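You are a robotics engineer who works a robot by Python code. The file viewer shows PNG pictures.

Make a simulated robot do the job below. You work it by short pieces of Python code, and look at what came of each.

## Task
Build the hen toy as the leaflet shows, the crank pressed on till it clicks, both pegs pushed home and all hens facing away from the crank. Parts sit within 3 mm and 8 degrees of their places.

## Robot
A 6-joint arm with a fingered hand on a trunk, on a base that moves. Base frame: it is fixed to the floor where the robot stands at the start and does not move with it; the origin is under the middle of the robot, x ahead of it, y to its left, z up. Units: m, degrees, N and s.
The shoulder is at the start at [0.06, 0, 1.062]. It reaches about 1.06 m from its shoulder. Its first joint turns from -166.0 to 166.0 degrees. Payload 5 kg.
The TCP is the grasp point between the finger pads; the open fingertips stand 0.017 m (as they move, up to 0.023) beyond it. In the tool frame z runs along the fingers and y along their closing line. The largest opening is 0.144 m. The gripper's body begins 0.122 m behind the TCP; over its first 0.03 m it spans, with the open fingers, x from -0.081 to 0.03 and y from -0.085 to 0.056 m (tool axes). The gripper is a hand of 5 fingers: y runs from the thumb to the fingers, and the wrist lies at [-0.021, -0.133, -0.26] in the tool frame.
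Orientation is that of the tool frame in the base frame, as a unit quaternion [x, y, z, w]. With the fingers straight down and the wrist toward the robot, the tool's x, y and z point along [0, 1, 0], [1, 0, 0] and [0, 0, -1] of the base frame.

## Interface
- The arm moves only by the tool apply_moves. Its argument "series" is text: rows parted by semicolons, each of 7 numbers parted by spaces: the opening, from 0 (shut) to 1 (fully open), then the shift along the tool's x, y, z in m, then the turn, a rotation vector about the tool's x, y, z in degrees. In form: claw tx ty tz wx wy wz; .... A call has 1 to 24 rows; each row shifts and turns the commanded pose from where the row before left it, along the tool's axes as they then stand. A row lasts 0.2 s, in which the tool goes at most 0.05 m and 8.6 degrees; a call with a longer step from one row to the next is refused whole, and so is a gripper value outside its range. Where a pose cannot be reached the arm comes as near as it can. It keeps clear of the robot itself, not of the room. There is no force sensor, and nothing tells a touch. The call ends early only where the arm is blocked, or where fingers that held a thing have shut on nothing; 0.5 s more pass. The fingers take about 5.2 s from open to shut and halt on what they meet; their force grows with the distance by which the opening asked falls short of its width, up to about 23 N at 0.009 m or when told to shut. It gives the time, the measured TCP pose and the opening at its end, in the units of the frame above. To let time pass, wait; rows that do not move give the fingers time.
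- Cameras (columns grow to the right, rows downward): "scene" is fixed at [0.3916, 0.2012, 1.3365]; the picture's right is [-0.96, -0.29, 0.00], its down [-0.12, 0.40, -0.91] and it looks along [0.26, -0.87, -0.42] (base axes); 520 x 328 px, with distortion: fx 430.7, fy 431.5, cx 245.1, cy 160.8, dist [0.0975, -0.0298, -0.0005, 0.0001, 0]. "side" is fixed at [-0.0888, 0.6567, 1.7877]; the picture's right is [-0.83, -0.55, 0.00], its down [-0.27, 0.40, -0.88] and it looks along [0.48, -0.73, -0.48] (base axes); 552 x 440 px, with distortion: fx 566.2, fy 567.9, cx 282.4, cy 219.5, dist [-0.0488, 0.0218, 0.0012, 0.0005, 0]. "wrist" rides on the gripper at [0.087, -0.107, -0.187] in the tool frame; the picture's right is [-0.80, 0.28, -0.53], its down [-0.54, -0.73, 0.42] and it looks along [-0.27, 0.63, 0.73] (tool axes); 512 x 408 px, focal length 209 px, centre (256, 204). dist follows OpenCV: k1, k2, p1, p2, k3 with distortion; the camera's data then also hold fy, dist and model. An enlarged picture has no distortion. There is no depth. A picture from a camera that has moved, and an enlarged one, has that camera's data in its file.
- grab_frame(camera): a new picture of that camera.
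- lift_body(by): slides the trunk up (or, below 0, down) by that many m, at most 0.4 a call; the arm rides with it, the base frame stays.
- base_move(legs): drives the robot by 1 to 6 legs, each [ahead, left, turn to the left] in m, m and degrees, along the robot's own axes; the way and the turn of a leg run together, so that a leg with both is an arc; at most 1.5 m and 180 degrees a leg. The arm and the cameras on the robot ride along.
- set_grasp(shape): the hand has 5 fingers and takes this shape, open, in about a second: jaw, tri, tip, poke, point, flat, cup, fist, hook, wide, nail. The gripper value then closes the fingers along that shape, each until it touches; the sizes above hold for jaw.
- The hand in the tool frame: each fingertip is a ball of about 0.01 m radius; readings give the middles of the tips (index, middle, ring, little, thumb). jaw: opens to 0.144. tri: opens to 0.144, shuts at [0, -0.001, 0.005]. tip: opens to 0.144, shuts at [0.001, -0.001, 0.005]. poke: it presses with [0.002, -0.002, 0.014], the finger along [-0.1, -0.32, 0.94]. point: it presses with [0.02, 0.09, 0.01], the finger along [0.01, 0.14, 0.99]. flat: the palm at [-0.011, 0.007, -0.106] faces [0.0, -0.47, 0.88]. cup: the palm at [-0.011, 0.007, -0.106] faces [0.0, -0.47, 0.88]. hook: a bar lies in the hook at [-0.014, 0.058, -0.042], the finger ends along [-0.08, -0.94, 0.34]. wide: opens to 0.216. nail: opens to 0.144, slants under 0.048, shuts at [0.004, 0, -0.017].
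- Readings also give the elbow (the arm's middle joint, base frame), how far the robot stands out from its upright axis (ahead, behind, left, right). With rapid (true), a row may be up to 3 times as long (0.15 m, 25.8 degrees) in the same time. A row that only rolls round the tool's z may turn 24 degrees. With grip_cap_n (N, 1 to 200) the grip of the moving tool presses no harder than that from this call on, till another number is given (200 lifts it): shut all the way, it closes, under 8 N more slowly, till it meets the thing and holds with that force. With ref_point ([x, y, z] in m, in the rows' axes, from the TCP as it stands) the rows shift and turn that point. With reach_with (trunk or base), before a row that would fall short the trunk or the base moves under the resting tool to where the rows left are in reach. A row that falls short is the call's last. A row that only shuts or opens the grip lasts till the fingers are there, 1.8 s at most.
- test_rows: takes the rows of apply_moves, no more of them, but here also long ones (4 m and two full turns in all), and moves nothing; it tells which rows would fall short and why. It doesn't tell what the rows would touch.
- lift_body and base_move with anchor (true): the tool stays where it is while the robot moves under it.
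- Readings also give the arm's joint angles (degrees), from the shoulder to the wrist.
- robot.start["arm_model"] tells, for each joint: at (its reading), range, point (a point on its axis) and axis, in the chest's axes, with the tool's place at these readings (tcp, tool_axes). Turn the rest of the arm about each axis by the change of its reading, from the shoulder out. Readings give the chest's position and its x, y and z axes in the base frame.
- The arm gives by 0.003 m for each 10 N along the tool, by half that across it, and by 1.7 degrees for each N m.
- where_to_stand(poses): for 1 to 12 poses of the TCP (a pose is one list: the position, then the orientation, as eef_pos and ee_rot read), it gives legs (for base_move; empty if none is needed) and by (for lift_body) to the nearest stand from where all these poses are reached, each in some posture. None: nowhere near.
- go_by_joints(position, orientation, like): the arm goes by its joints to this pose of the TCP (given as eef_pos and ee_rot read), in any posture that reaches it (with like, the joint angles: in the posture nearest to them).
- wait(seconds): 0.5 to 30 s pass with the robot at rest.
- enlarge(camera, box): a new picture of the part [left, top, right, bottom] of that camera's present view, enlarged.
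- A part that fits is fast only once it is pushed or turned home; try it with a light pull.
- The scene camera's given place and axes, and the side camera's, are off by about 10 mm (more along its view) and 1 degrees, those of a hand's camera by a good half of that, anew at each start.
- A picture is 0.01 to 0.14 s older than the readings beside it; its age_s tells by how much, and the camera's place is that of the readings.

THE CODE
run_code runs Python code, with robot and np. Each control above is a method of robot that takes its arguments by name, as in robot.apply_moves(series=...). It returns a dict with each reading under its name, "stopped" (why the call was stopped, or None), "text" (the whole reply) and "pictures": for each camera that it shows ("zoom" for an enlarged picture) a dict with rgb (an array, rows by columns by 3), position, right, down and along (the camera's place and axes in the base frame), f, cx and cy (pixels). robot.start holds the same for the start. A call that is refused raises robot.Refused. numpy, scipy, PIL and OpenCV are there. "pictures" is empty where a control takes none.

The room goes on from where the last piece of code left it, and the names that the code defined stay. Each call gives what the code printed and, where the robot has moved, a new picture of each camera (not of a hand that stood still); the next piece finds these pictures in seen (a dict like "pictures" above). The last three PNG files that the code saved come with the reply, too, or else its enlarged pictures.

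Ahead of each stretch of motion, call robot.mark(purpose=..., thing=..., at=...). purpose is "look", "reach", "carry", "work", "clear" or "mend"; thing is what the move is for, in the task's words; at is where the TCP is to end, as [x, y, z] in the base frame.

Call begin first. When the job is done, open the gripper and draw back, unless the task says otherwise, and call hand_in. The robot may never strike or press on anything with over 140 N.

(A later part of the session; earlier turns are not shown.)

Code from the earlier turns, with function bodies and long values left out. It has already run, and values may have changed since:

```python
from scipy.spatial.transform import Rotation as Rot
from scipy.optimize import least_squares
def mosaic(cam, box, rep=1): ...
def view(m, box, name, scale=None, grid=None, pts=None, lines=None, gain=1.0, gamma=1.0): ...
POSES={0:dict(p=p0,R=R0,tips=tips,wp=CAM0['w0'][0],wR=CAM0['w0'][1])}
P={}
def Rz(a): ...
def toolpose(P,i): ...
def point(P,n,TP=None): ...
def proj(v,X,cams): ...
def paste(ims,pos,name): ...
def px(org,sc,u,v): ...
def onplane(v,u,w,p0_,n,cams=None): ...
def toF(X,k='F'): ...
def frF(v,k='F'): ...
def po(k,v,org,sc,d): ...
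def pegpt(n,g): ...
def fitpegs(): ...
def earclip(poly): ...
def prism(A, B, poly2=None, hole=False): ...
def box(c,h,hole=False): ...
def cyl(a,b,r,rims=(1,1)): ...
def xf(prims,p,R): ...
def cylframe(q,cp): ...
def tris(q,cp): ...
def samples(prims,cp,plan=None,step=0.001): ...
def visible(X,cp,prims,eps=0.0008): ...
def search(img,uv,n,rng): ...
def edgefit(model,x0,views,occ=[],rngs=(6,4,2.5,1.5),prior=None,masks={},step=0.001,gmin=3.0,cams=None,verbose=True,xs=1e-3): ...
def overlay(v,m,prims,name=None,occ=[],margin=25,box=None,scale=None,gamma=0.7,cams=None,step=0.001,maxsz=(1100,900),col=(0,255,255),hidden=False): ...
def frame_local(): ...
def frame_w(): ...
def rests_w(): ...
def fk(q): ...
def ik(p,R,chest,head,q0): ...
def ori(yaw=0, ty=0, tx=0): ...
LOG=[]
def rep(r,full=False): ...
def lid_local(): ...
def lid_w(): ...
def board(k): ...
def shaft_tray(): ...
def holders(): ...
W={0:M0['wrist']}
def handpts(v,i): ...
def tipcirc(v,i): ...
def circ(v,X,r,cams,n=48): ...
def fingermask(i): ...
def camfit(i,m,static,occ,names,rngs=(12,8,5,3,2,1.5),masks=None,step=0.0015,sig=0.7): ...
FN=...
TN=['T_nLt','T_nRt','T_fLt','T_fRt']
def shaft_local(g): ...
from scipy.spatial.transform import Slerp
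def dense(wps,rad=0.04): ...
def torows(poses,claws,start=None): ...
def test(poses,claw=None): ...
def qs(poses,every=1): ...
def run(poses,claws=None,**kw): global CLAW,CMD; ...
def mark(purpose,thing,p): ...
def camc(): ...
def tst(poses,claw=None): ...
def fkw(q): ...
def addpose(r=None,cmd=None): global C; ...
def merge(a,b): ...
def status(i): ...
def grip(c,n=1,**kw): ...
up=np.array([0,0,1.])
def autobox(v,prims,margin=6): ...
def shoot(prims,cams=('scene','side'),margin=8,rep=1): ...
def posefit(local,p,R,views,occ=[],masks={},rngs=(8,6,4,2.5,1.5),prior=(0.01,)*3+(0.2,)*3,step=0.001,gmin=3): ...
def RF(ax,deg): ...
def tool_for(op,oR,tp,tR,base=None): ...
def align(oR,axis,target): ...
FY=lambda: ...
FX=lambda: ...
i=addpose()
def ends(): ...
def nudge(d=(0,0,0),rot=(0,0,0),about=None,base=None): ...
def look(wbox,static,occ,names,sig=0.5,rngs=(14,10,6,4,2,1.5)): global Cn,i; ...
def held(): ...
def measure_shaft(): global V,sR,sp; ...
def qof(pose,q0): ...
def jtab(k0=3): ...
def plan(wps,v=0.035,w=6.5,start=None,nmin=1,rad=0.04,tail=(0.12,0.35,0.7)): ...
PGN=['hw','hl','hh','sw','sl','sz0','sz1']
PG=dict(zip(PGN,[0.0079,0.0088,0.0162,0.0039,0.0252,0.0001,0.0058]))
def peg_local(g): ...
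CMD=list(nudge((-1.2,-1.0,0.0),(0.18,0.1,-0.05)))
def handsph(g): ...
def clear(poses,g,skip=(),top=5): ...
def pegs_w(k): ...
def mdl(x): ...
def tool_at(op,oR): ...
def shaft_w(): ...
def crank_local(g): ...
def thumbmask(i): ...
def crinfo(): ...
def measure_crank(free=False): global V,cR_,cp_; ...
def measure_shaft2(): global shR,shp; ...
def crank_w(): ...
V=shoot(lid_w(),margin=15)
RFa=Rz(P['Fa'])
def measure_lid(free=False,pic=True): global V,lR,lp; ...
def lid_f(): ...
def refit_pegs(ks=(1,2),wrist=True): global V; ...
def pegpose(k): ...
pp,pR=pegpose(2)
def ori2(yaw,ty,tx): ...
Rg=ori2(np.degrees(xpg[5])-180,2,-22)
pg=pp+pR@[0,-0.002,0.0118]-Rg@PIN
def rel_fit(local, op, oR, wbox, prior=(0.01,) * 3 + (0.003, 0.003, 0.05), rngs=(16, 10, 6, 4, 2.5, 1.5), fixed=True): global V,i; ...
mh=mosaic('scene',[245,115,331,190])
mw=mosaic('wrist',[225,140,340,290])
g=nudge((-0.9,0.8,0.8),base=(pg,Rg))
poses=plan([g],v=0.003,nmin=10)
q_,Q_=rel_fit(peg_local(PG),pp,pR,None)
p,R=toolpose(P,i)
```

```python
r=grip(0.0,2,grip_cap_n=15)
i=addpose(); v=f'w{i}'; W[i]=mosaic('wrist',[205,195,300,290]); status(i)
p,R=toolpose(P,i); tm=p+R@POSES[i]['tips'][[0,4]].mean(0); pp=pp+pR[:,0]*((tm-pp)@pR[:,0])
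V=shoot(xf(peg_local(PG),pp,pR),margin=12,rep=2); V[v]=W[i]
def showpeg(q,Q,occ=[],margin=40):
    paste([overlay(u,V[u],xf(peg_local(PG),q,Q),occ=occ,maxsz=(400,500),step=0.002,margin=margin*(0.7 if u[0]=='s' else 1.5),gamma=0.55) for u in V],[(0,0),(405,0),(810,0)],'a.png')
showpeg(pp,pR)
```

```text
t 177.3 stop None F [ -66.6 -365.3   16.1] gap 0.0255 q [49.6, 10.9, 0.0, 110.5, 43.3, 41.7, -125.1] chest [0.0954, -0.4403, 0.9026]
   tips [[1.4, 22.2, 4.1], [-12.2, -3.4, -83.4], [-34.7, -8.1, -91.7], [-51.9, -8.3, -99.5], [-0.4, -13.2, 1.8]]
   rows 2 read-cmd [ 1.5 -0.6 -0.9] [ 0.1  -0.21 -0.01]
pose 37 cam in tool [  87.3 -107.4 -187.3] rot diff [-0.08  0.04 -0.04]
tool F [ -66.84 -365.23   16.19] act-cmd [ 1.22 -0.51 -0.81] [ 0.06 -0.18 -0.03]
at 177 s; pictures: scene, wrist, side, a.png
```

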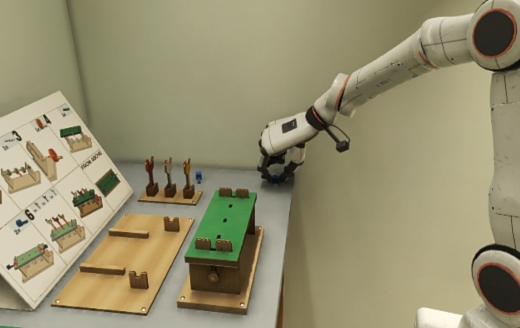

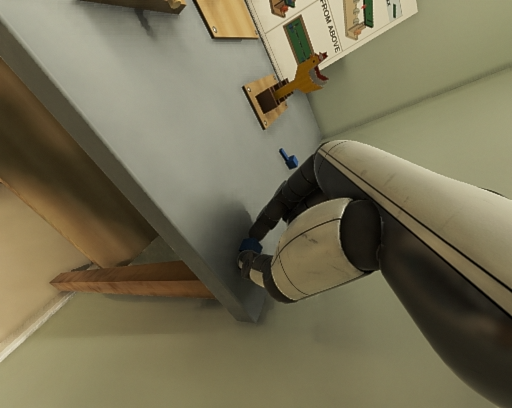

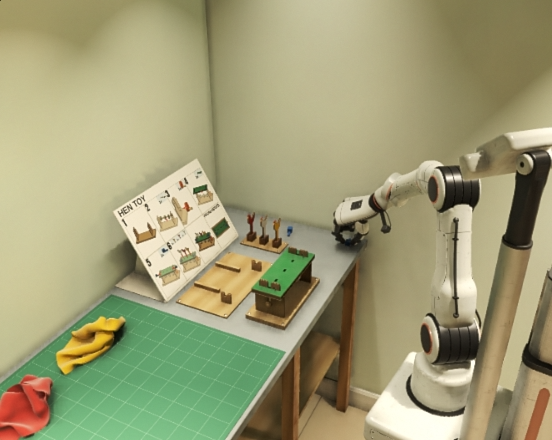

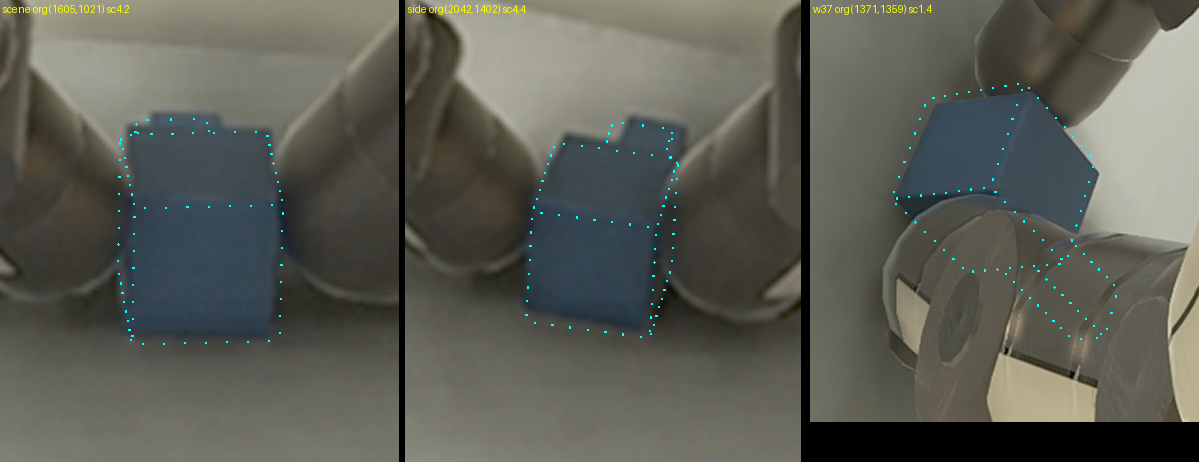

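```python
r=grip(0.0,4)
i=addpose(); v=f'w{i}'; W[i]=mosaic('wrist',[205,195,300,290]); status(i)
p,R=toolpose(P,i); tm=p+R@POSES[i]['tips'][[0,4]].mean(0); pp=pp+pR[:,0]*((tm-pp)@pR[:,0])
V=shoot(xf(peg_local(PG),pp,pR),margin=12,rep=2); V[v]=W[i]
showpeg(pp,pR)
```

```text
t 178.2 stop None F [ -66.5 -365.3   15.9] gap 0.0244 q [49.6, 10.9, 0.0, 110.5, 43.3, 41.7, -125.1] chest [0.0954, -0.4404, 0.9026]
   tips [[1.4, 22.2, 4.1], [-12.2, -3.4, -83.4], [-35.9, -5.4, -93.6], [-51.9, -8.3, -99.5], [0.0, -12.3, 1.5]]
   rows 4 read-cmd [ 1.6 -0.6 -1.1] [ 0.1  -0.21 -0.01]
pose 38 cam in tool [  87.3 -107.4 -187.3] rot diff [-0.06  0.04 -0.04]
tool F [ -66.74 -365.23   15.99] act-cmd [ 1.32 -0.51 -1.02] [ 0.07 -0.19 -0.03]
at 178 s; pictures: scene, wrist, side, a.png
```

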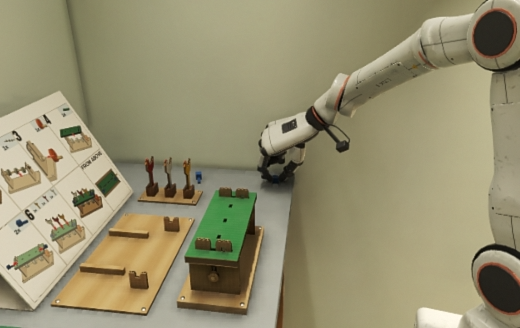

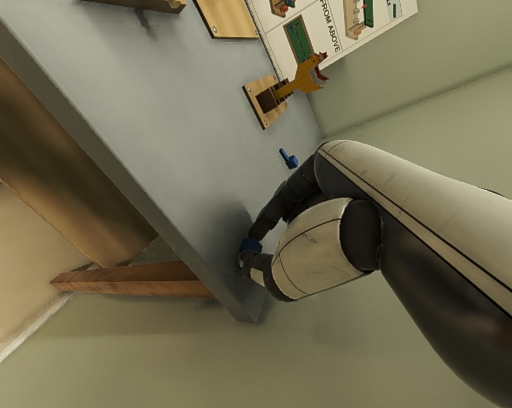

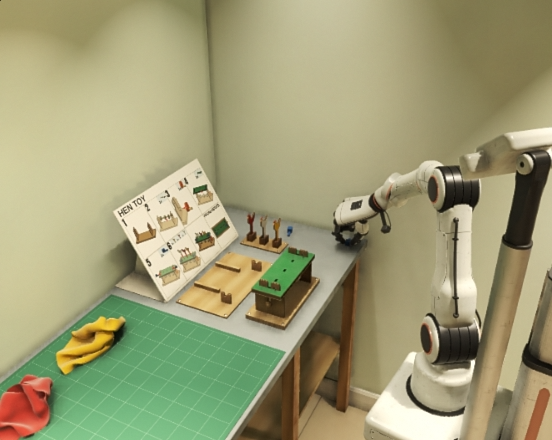

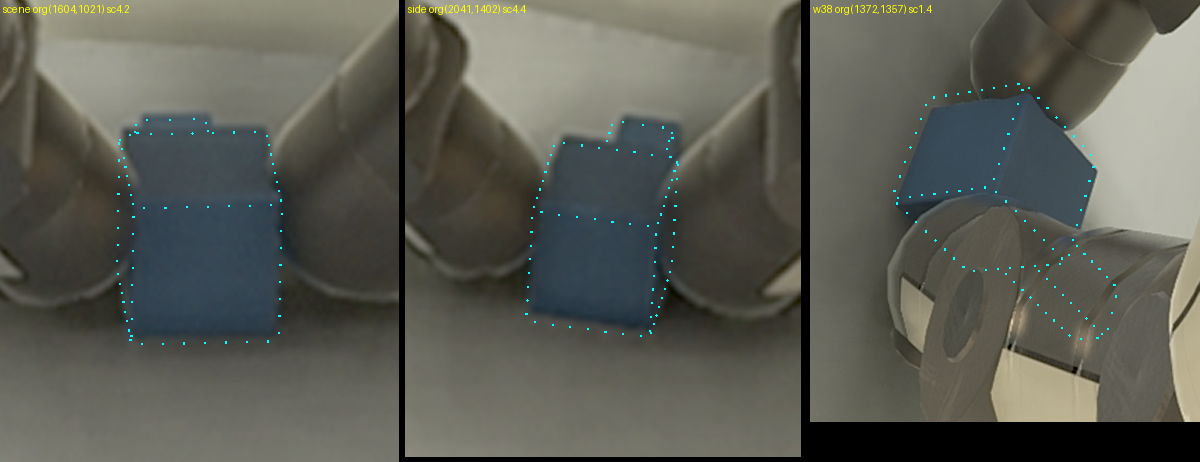

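```python
pp,pR=posefit(peg_local(PG),pp,pR,V,masks={v:thumbmask(i)},prior=(0.005,0.005,0.0005,0.01,0.03,0.1),rngs=(8,6,4,2.5,1.5),step=0.0006,gmin=1.2)
p,R=toolpose(P,i); inh=(R.T@(pp-p),R.T@pR)
HX=(P['hx0']+P['hx1'])/2; WO=P['wy']+P['wt']/2; print(HX,WO,P['hz0'],P['hz1'])
PR2=RFa@Rz(np.pi); Lp=PG['hl']+PG['sl']
g=tool_at(frF([HX,WO+Lp+0.008,0.108]),PR2); mark('carry','peg',tool_at(frF([HX,WO+PG['hl'],0.102]),PR2)[0])
mid=Slerp([0,1],Rot.from_matrix([CMD[1],g[1]]))
poses=plan([(CMD[0]+0.03*up,CMD[1],0.015),(frF([-0.02,-0.27,0.165]),mid(0.5).as_matrix(),0.07),(frF([0.035,-0.02,0.17]),g[1],0.08),(g[0]+0.045*up+0.015*FY(),g[1],0.025),g],v=0.042,tail=(0.05,0.15,0.35,0.65))
print(len(poses),qs(poses,2)[:,1]); print(clear(poses,0.014,skip=['peg2'])); s=tst(poses); print(s)
print([(toF(p_+R_@inh[0])*1000).round().tolist() for p_,R_ in poses])
```

```text
scene n 263 med|e| 0.73;   side n 277 med|e| 0.72;   w38 n 125 med|e| 0.23;
  pose F [ -60.99 -369.28   -0.65] d [ 0.13 -1.63 -0.65] [-0.5  -0.64 -1.  ] sd [0.15 0.13 0.12] [0.35 0.54 0.32]
-0.018011653390364517 0.09483663071142792 0.10129695889727973 0.10874607381820225
20 [ 10.   4.  -2.  -8. -12. -13. -15. -17. -17. -17.]
table 14 (thumb,row0); lid 18 (thumb,row19); wall 29 (little,row0); tab2 32 (thumb,row9); tab1 34 (thumb,row19)
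every row is in reach
[[-62.0, -369.0, 14.0], [-59.0, -362.0, 39.0], [-47.0, -338.0, 69.0], [-35.0, -314.0, 99.0], [-23.0, -286.0, 125.0], [-11.0, -252.0, 142.0], [-1.0, -214.0, 149.0], [7.0, -174.0, 150.0], [16.0, -135.0, 151.0], [24.0, -96.0, 152.0], [29.0, -56.0, 152.0], [29.0, -16.0, 153.0], [22.0, 24.0, 153.0], [11.0, 63.0, 153.0], [-1.0, 101.0, 153.0], [-14.0, 139.0, 151.0], [-18.0, 144.0, 129.0], [-18.0, 139.0, 116.0], [-18.0, 137.0, 110.0], [-18.0, 137.0, 108.0]]
at 178 s; pictures: scene, wrist, side
```

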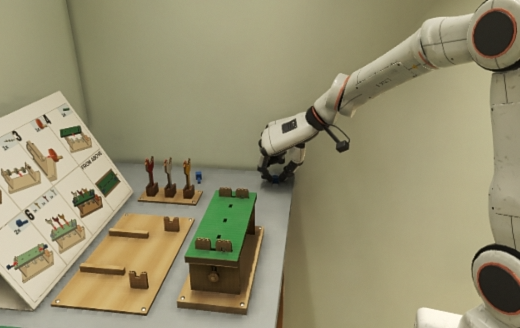

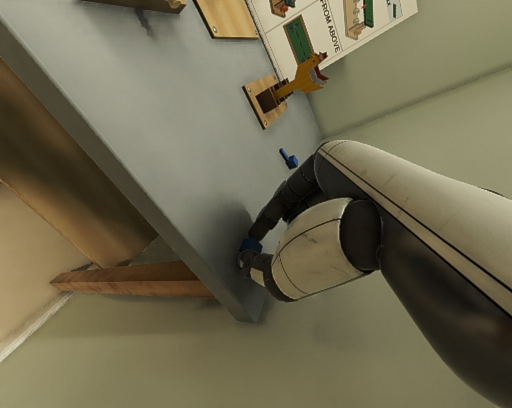

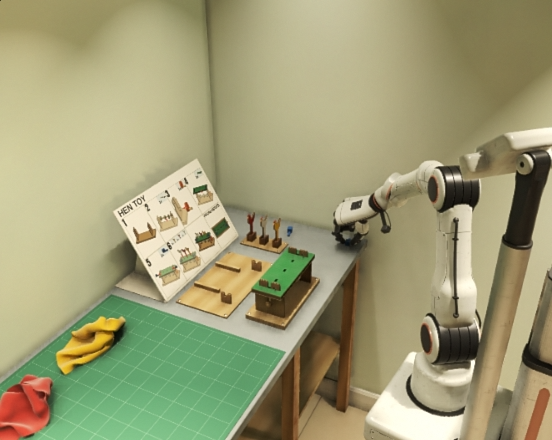

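```python
poses=plan([(CMD[0]+0.03*up,CMD[1],0.015),(frF([-0.02,-0.27,0.165]),mid(0.5).as_matrix(),0.07),(frF([0.03,-0.02,0.17]),g[1],0.08),(g[0]+0.045*up+0.015*FY(),g[1],0.025),g],v=0.035,tail=(0.05,0.15,0.3,0.5,0.75))
print(len(poses)); s=tst(poses[:24]); assert s.startswith('every'),s
r=run(poses)
PLACED=[]
def measure_peg(sgn,free=False,wbox=(120,110,400,408)):
    global pp,pR,V
    look(list(wbox),frame_w()+board('T')+lid_f(),lambda:shaft_w()+rests_w()+crank_w()+PLACED+xf(peg_local(PG),*((pp,pR) if free else held())),FN+TN)
    v=f'w{i}'
    if not free: pp,pR=held()
    V=shoot(xf(peg_local(PG),pp,pR),margin=14,rep=2); V[v]=W[i]
    fit_peg(sgn)
def fit_peg(sgn,rngs=(10,7,5,3,2,1.5)):
    global pp,pR
    v=f'w{i}'; mk={u:[circ(u,point(P,f'tip{k}@{i}'),0.0095 if k==0 else 0.0108,C) for k in(4,)] for u in('scene','side')}; mk[v]=thumbmask(i)
    pp,pR=posefit(peg_local(PG),pp,pR,V,masks=mk,occ=frame_w(),prior=(0.005,)*3+(0.15,)*3,rngs=rngs,step=0.0006,gmin=1.5)
    Rn=RFa@Rz(np.pi if sgn>0 else 0)
    print('rot',(np.degrees(Rot.from_matrix(pR@Rn.T).as_rotvec())@RFa).round(2),'tip-hole',((toF(pp+pR@[0,Lp,0])-[HX,sgn*WO,0.1014])*1000).round(2),'root-hole',((toF(pp+pR@[0,PG['hl'],0])-[HX,sgn*WO,0.1014])*1000).round(2))
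    paste([overlay(u,V[u],xf(peg_local(PG),pp,pR)+frame_w()[1:],occ=lid_f(),maxsz=(400,560) if u[0]=='s' else (560,560),step=0.002,box=np.array(autobox(u,xf(peg_local(PG),pp,pR),6 if u[0]=='s' else 14))*6,gamma=0.55) for u in V],[(0,0),(405,0),(810,0)],'a.png')
measure_peg(1)
```

```text
23
t 183.7 stop None F [-21.7 141.  125.6] gap 0.0184 q [-29.5, -17.2, 0.0, 123.7, -55.8, 55.8, 20.0] chest [0.0966, -0.4391, 0.902]
   tips [[1.0, 22.4, 5.8], [-12.0, -2.9, -84.8], [-35.9, -5.4, -93.6], [-51.9, -8.3, -99.5], [-0.8, -12.3, 2.6]]
   rows 23 read-cmd [ 1.2 -0.7  0.9] [0.38 0.01 0.17]
pose 39 cam in tool [  85.7 -107.5 -186.4] rot diff [-0.03 -0.03  0.01]
   w39 n 1688 med|e| 0.19;
  camfit [ 0.43  0.04  0.33 -0.   -0.56 -0.45] [0.06 0.08 0.1  0.28 0.2  0.13]
tool F [-22.35 140.32 125.2 ] act-cmd [ 0.47 -1.31  0.46] [0.37 0.03 0.2 ]
   scene n 220 med|e| 0.37;   side n 194 med|e| 0.31;   w39 n 115 med|e| 0.27;
  pose F [-17.18 134.83 107.25] d [ 0.35 -0.83 -1.18] [1.99 0.51 1.04] sd [0.08 0.14 0.13] [0.24 0.37 0.16]
rot [2.36 0.54 1.24] tip-hole [1.56 6.02 4.45] root-hole [ 1.02 31.08  5.48]
at 184 s; pictures: scene, wrist, side, a.png
```

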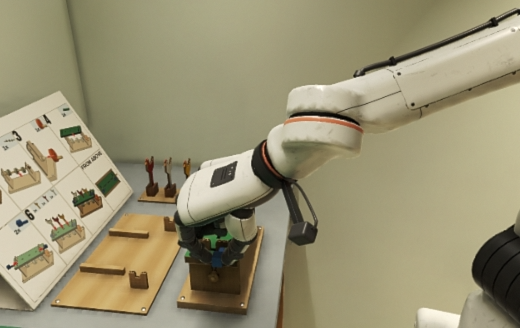

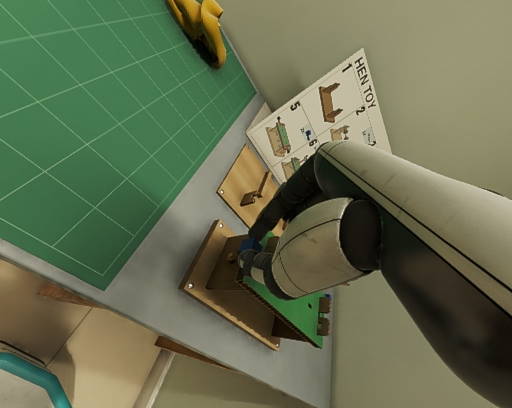

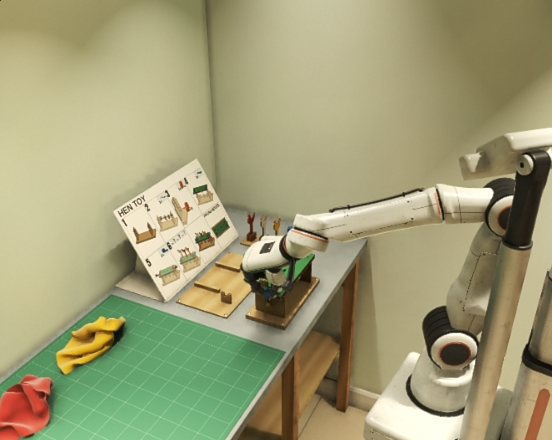

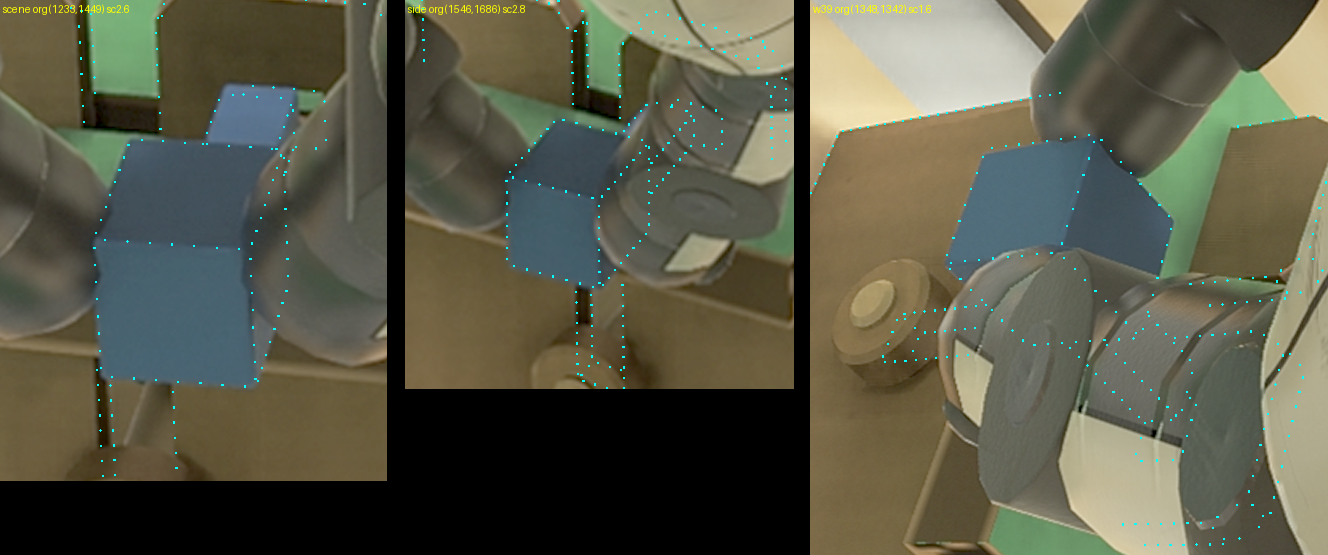

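```python
def ptfit(op,oR,obs,prior=(0.005,)*3+(0.15,)*3):
    def T(x): return op+RFa@x[:3],Rot.from_rotvec(RFa@x[3:]).as_matrix()@oR
    def f(x):
        q,Q=T(x); return np.r_[np.concatenate([(proj(v,q+Q@X,C)-uv)/0.4 for v,X,uv in obs]),x/np.array(prior)]
    s=least_squares(f,np.zeros(6),x_scale=1e-3); print('  ptfit res',(s.fun[:-6]*0.4).round(1)); return T(s.x)
def pobs(v,org,sc,d): return [(v,pegpt(n,[PG[k] for k in PGN]),np.array(px(org,sc,*uv))) for n,uv in d.items()]
ob=pobs('scene',(1233,1449),2.6,{('s',-1,1,1):(224,84),('s',1,1,1):(297,88),('h',-1,1,1):(128,141),('h',-1,-1,1):(94,239),('h',-1,-1,0):(101,378),('h',1,-1,0):(257,388)})
ob+=pobs(f'w{i}',(1348,1342),1.6,{('h',-1,-1,0):(173,155),('h',-1,-1,1):(284,134),('h',-1,1,1):(364,219)})
pp,pR=ptfit(pp,pR,ob); fit_peg(1,rngs=(2,1.5))
```

```text
ptfit res [-0.1  0.4 -0.5  0.2  0.5 -0.9 -0.9  1.7  1.  -0.3  0.3 -0.7  0.8 -0.8 -0.4 -0.3 -0.   1. ]
   scene n 217 med|e| 0.28;   side n 215 med|e| 0.38;   w39 n 109 med|e| 0.44;
  pose F [-17.16 134.08 106.87] d [ 0.14 -0.06 -0.16] [-0.46  0.11 -0.47] sd [0.09 0.15 0.13] [0.19 0.41 0.15]
rot [-0.03  2.02  0.33] tip-hole [1.05 5.24 5.49] root-hole [ 0.91 30.32  5.48]
at 184 s; pictures: a.png
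```

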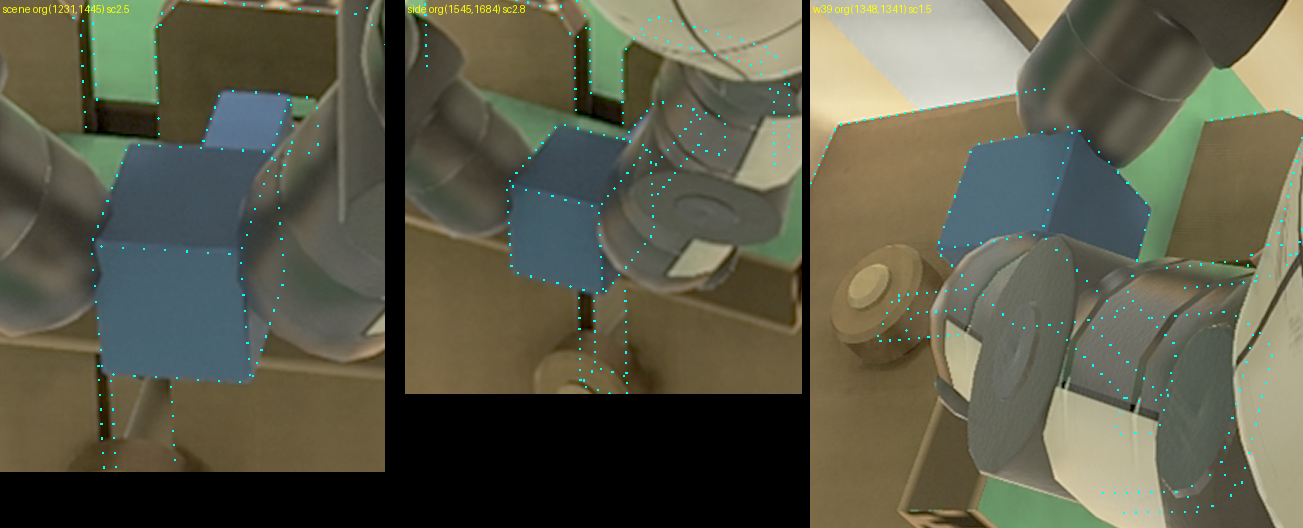

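```python
p,R=toolpose(P,i); inh=(R.T@(pp-p),R.T@pR)
r=run(plan([nudge((-0.9,-3.0,-4.4),(0,-0.8,-0.2),pp)],v=0.002))
measure_peg(1)
```

```text
t 185.1 stop None F [-23.3 139.6 120.6] gap 0.0184 q [-29.9, -17.5, 0.0, 125.1, -57.9, 55.1, 23.0] chest [0.0966, -0.4391, 0.902]
   tips [[1.0, 22.4, 5.8], [-12.0, -2.9, -84.8], [-35.9, -5.4, -93.6], [-51.9, -8.3, -99.5], [-0.8, -12.3, 2.6]]
   rows 6 read-cmd [0.7 0.9 0.4] [-0.09 -0.17 -0.19]
pose 40 cam in tool [  85.6 -107.7 -185.9] rot diff [0.05 0.1  0.12]
   w40 n 1670 med|e| 0.19;
  camfit [-0.6   0.74  0.08  0.3  -0.06 -0.31] [0.06 0.08 0.1  0.27 0.2  0.13]
tool F [-23.1  138.02 120.21] act-cmd [ 0.85 -0.64 -0.04] [-0.07 -0.12 -0.11]
   scene n 217 med|e| 0.44;   side n 206 med|e| 0.3;   w40 n 118 med|e| 0.37;
  pose F [-17.73 132.25 102.41] d [-0.07  0.66  0.39] [ 2.05 -1.31  0.77] sd [0.09 0.16 0.13] [0.25 0.41 0.16]
rot [ 1.58 -0.24  0.6 ] tip-hole [0.64 3.42 0.07] root-hole [ 0.38 28.49  0.76]
at 185 s; pictures: scene, wrist, side, a.png
```

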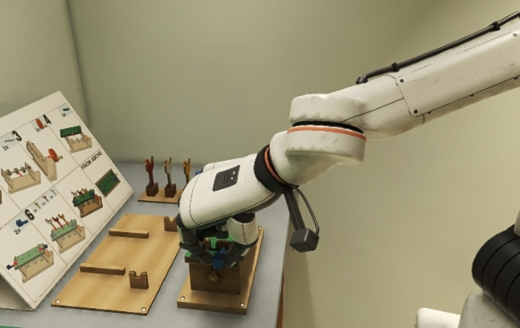

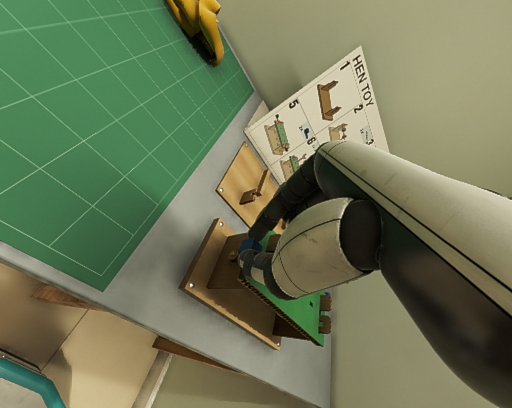

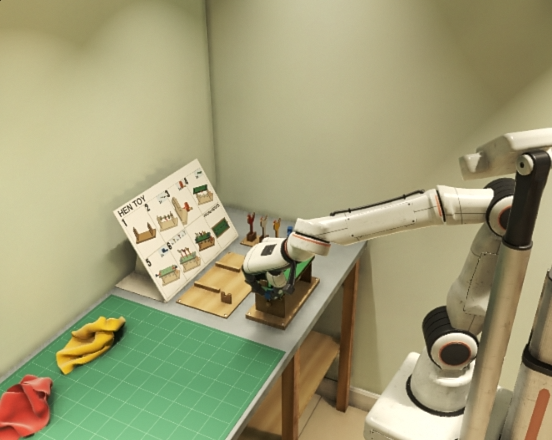

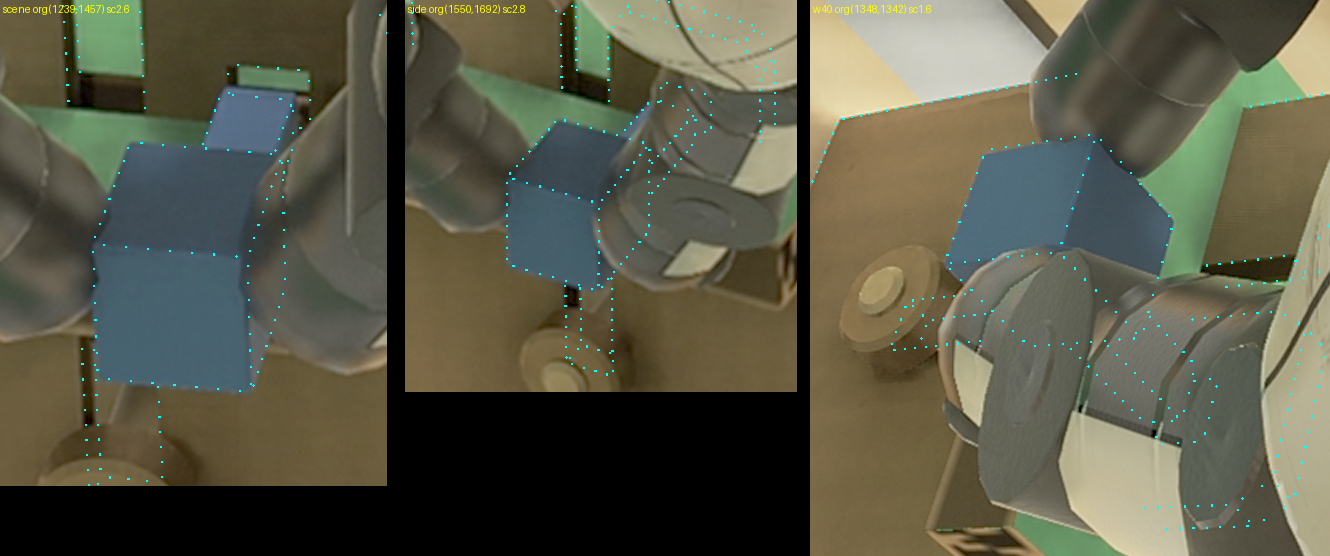

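```python
for dy in(0.002,0.0034):
    print([((toF(onplane('scene',*px((1239,1457),2.6,*uv),frF([0,WO+dy,0]),FY()))-[HX,WO,P['hz1']])*1000).round(2) for uv in((223,86),(297,91))])
print([((toF(onplane('scene',*px((1239,1457),2.6,*uv),frF([0,WO,0]),FY()))-[HX,WO,P['hz1']])*1000).round(2) for uv in((226,64),(310,71))])
m=mosaic('scene',[180,225,266,279],4); view(m,[1305,1470,1375,1530],'a.png',scale=12,gamma=0.55)
```

```text
[array([ 4.55,  2.  , -1.43]), array([-3.53,  2.  , -1.24])]
[array([ 4.22,  3.4 , -0.4 ]), array([-3.85,  3.4 , -0.21])]
[array([ 4.61, -0.  , -0.01]), array([-4.58, -0.  ,  0.03])]
at 185 s; pictures: a.png
```

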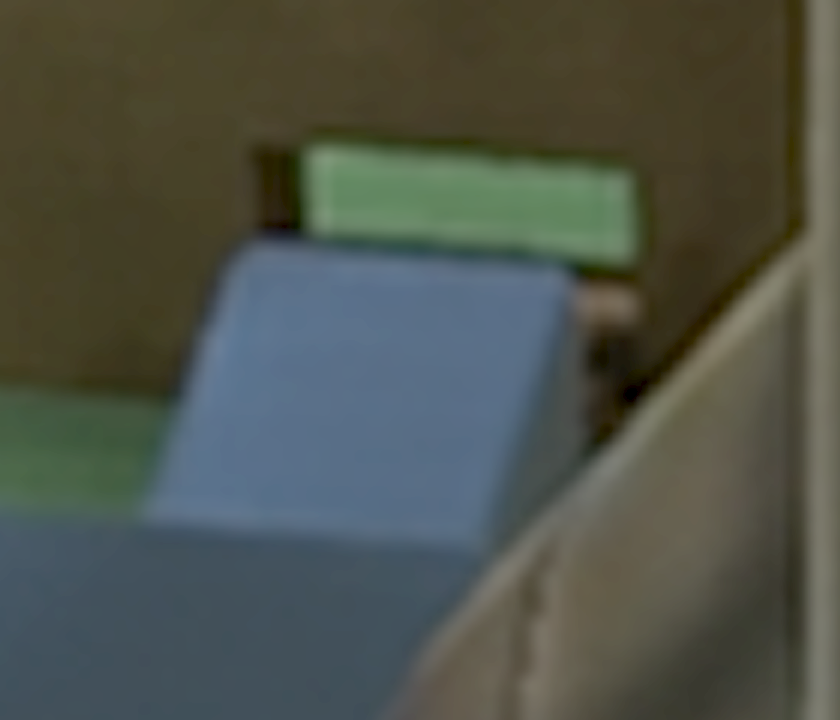

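```python
mark('work','peg',nudge((0,-28,0))[0])
r=run(plan([nudge((-0.35,-1.5,-0.2)),nudge((-0.35,-9,-0.2))],v=0.002,rad=0.0007))
measure_peg(1)
```

```text
t 187.1 stop None F [-23.1 130.6 120.1] gap 0.0184 q [-28.5, -18.0, 0.0, 125.6, -57.1, 54.0, 22.1] chest [0.0966, -0.4391, 0.902]
   tips [[1.0, 22.4, 5.8], [-12.0, -2.9, -84.8], [-35.9, -5.4, -93.6], [-51.9, -8.3, -99.5], [-0.8, -12.3, 2.6]]
   rows 8 read-cmd [1.2 0.9 0.1] [-0.11 -0.32 -0.07]
pose 41 cam in tool [  86.3 -106.2 -187.3] rot diff [-0.01  0.25  0.02]
   w41 n 1684 med|e| 0.2;
  camfit [-0.21  0.5   0.57 -0.29 -0.02  1.06] [0.06 0.07 0.09 0.26 0.18 0.12]
tool F [-22.83 129.72 119.68] act-cmd [ 1.47  0.06 -0.38] [-0.08 -0.19 -0.12]
   scene n 185 med|e| 0.41;   side n 176 med|e| 0.3;   w41 n 120 med|e| 0.43;
  pose F [-17.5  124.11 102.1 ] d [-0.13  0.83  0.61] [ 2.01 -1.99  0.89] sd [0.1  0.16 0.13] [0.28 0.41 0.24]
rot [ 1.53 -1.    0.71] tip-hole [ 0.94 -4.72 -0.2 ] root-hole [ 0.62 20.36  0.46]
at 187 s; pictures: scene, wrist, side, a.png
```

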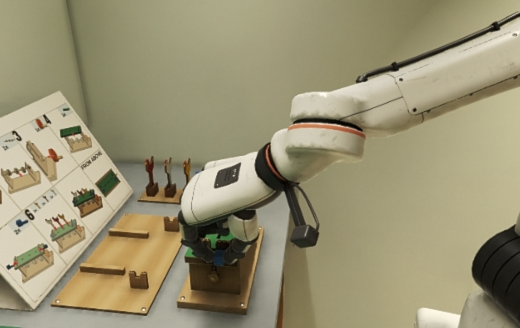

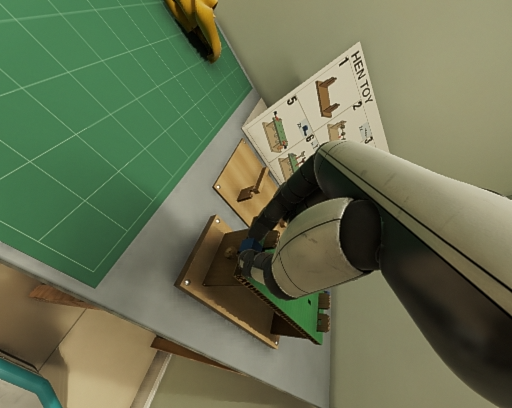

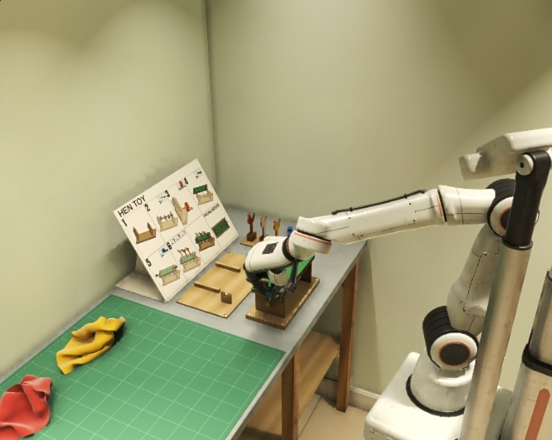

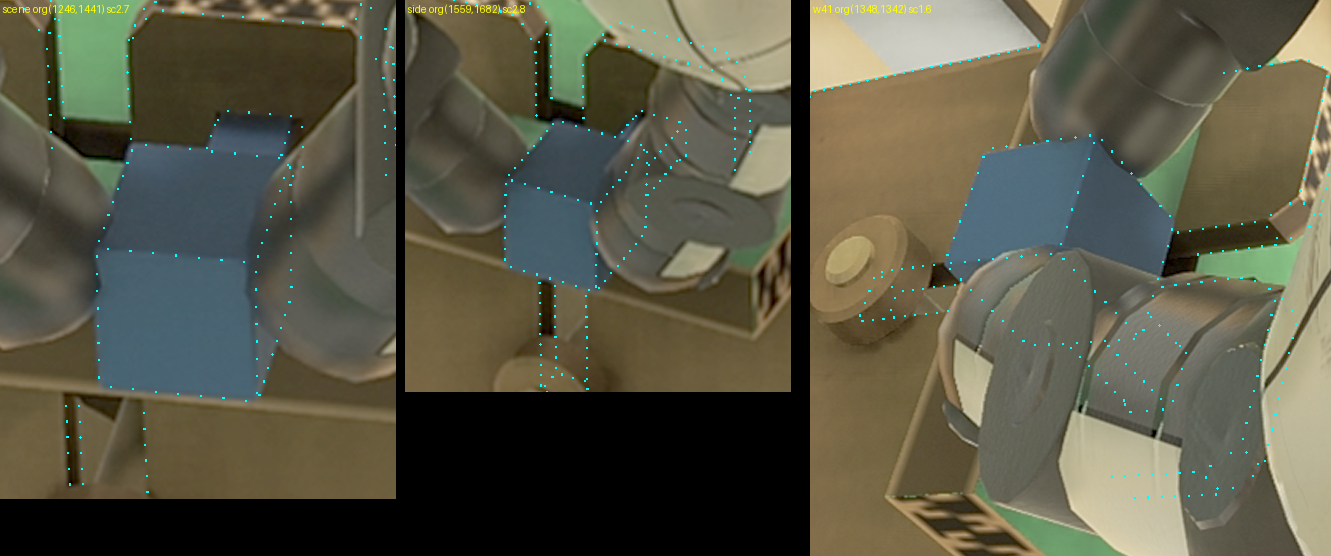

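```python
p,R=toolpose(P,i); inh=(R.T@(pp-p),R.T@pR)
r=run(plan([nudge((-0.5,-2,0.2)),nudge((-0.7,-17.3,0.3))],v=0.003,rad=0.001))
measure_peg(1)
```

```text
t 189.0 stop None F [-23.7 112.5 120.7] gap 0.0184 q [-25.7, -19.3, 0.0, 126.5, -55.2, 52.1, 19.5] chest [0.0966, -0.4391, 0.902]
   tips [[1.0, 22.4, 5.8], [-12.0, -2.9, -84.8], [-35.9, -5.4, -93.6], [-51.9, -8.3, -99.5], [-0.8, -12.3, 2.6]]
   rows 9 read-cmd [1.3 0.1 0.4] [-0.02 -0.23 -0.01]
pose 42 cam in tool [  87.8 -107.8 -188.3] rot diff [0.06 0.09 0.02]
   w42 n 1769 med|e| 0.19;
  camfit [-0.35  0.11  0.67  1.64  0.66  1.57] [0.05 0.06 0.06 0.19 0.16 0.11]
tool F [-23.97 112.53 120.7 ] act-cmd [1.02 0.17 0.35] [-0.08 -0.21 -0.09]
   scene n 176 med|e| 0.73;   side n 167 med|e| 0.42;   w42 n 120 med|e| 0.39;
  pose F [-18.37 107.11 102.93] d [ 0.27  0.19 -0.2 ] [ 1.12 -0.12  0.46] sd [0.15 0.18 0.15] [0.27 0.55 0.48]
rot [ 2.66 -1.13  1.19] tip-hole [  0.37 -21.69  -0.04] root-hole [-0.16  3.37  1.12]
at 189 s; pictures: scene, wrist, side, a.png
```

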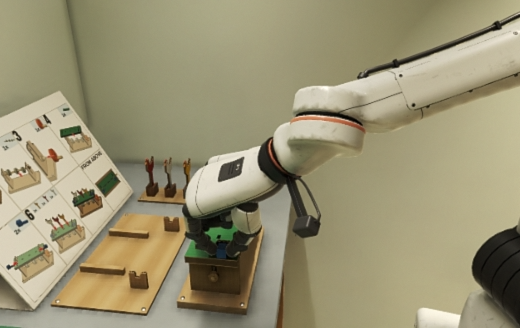

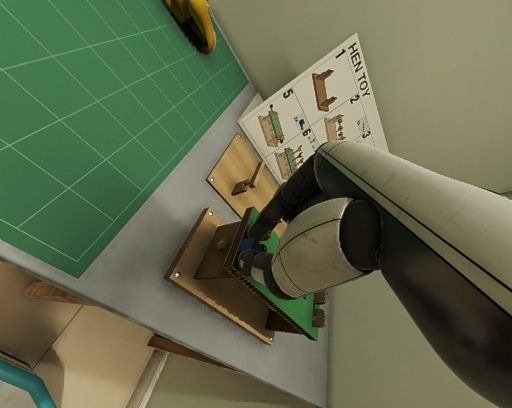

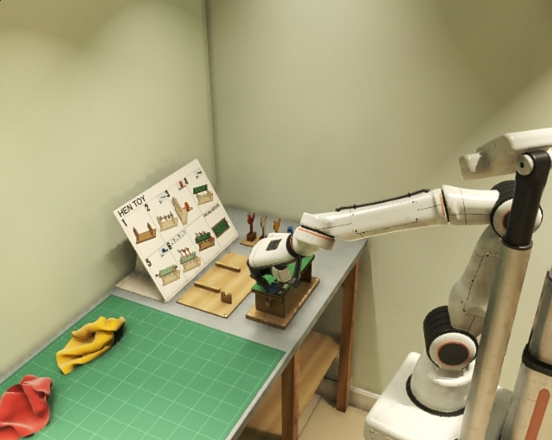

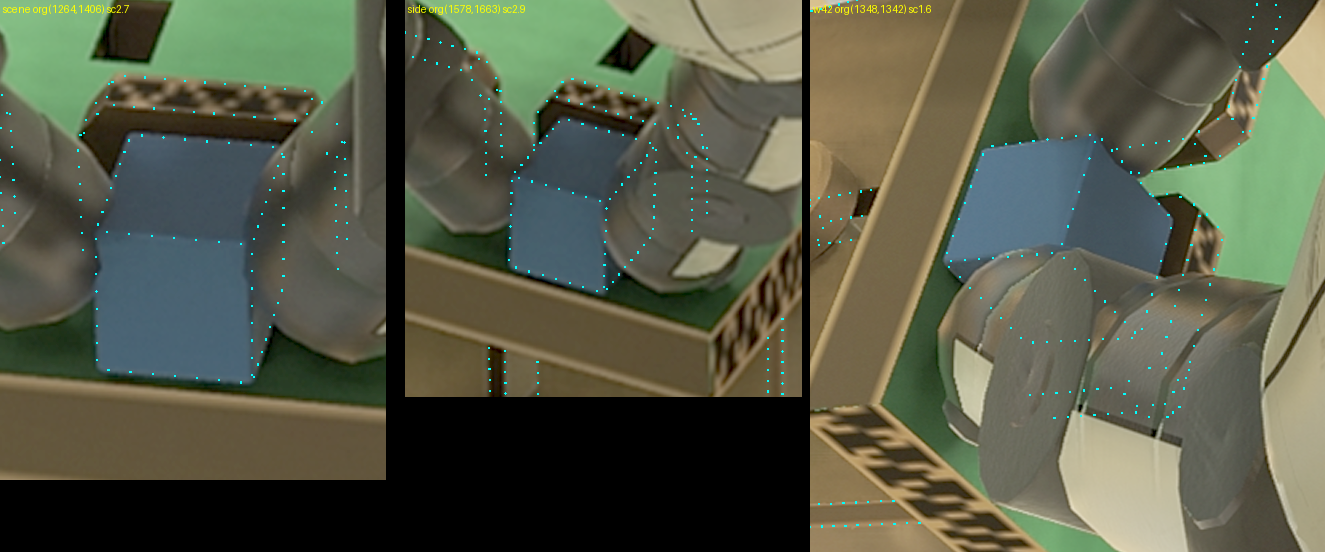

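```python
r=run(plan([nudge((0.1,-5.8,-0.6))],v=0.0015))
pp=pp+RFa@[0.0002,-0.003,-0.0007]; pR=PR2
measure_peg(1,free=True)
```

```text
t 190.9 stop None F [-24.3 107.8 121.6] gap 0.0177 q [-25.0, -19.6, 0.0, 126.8, -54.6, 51.5, 18.8] chest [0.0966, -0.4387, 0.902]
   tips [[1.0, 22.4, 5.8], [-12.0, -2.9, -84.8], [-35.9, -5.4, -93.6], [-51.9, -8.3, -99.5], [0.0, -9.9, 2.5]]
   rows 7 read-cmd [0.6 1.2 1.9] [-0.02 -0.23 -0.01]
pose 43 cam in tool [  87.2 -107.6 -187.1] rot diff [-0.07  0.14 -0.11]
   w43 n 1765 med|e| 0.19;
  camfit [ 0.1  -0.54  1.27 -0.33  1.15 -0.14] [0.05 0.05 0.06 0.18 0.16 0.11]
tool F [-24.63 108.42 120.41] act-cmd [0.26 1.87 0.66] [-0.03 -0.22 -0.06]
   scene n 165 med|e| 0.47;   side n 170 med|e| 0.33;   w43 n 112 med|e| 0.54;
  pose F [-18.17 104.39 102.57] d [0.   0.28 0.34] [ 1.99 -1.39  1.25] sd [0.13 0.17 0.14] [0.16 0.52 0.43]
rot [ 1.99 -1.39  1.25] tip-hole [  0.6  -24.42  -0.  ] root-hole [0.05 0.64 0.86]
at 191 s; pictures: scene, wrist, side, a.png
```

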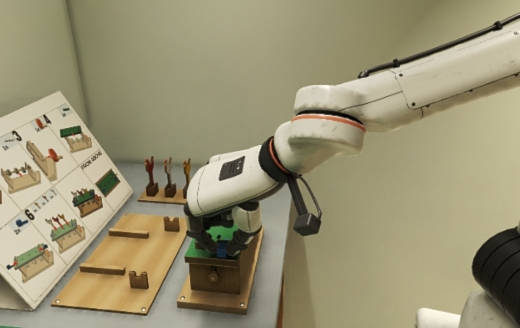

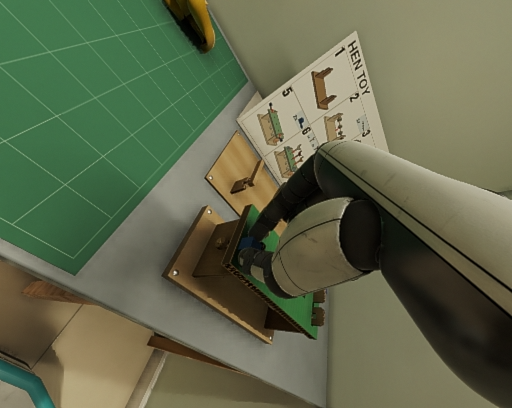

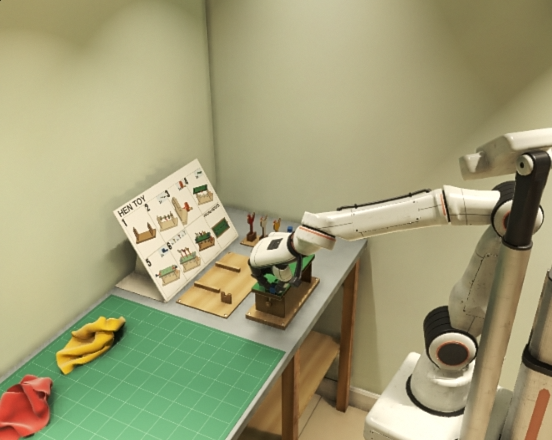

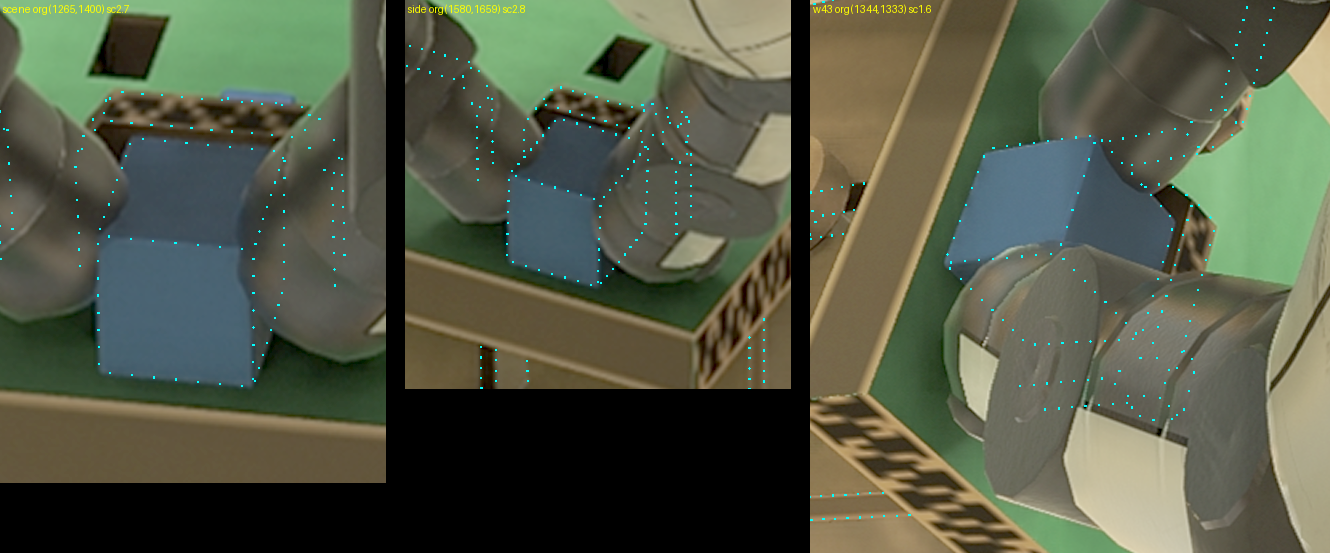

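```python
S1=mosaic('scene',[180,225,266,279],3)
r=run(plan([nudge((0.1,-1.8,-0.2))],v=0.0015))
measure_peg(1,free=True)
S2=mosaic('scene',[180,225,266,279],3)
paste([view(m_,[1280,1420,1400,1560],None,scale=5,gamma=0.55,grid=20) for m_ in(S1,S2)],[(0,0),(605,0)],'b.png')
```

```text
t 191.8 stop None F [-24.4 108.  120.8] gap 0.0177 q [-24.6, -19.7, 0.0, 126.8, -54.3, 51.2, 18.5] chest [0.0946, -0.4394, 0.9015]
   tips [[2.0, 21.5, 5.1], [-12.0, -2.9, -84.8], [-35.9, -5.4, -93.6], [-51.9, -8.3, -99.5], [1.2, -9.5, 2.3]]
   rows 4 read-cmd [0.4 3.3 1.3] [ 0.14 -0.21  0.15]
pose 44 cam in tool [  87.4 -106.8 -186.2] rot diff [-0.13  0.02 -0.16]
   w44 n 1767 med|e| 0.19;
  camfit [-0.38  0.2   0.06  0.64  1.05  1.69] [0.05 0.05 0.06 0.18 0.16 0.11]
tool F [-24.16 107.34 120.62] act-cmd [0.63 2.59 1.06] [ 0.03 -0.24 -0.02]
   scene n 158 med|e| 0.42;   side n 167 med|e| 0.3;   w44 n 108 med|e| 0.54;
  pose F [-18.18 104.36 102.5 ] d [-0.01 -0.04 -0.07] [-0.09  0.66 -0.03] sd [0.13 0.16 0.14] [0.16 0.49 0.41]
rot [ 1.91 -0.74  1.21] tip-hole [  0.56 -24.46  -0.03] root-hole [0.02 0.6  0.81]
at 192 s; pictures: scene, wrist, side, a.png, b.png
```

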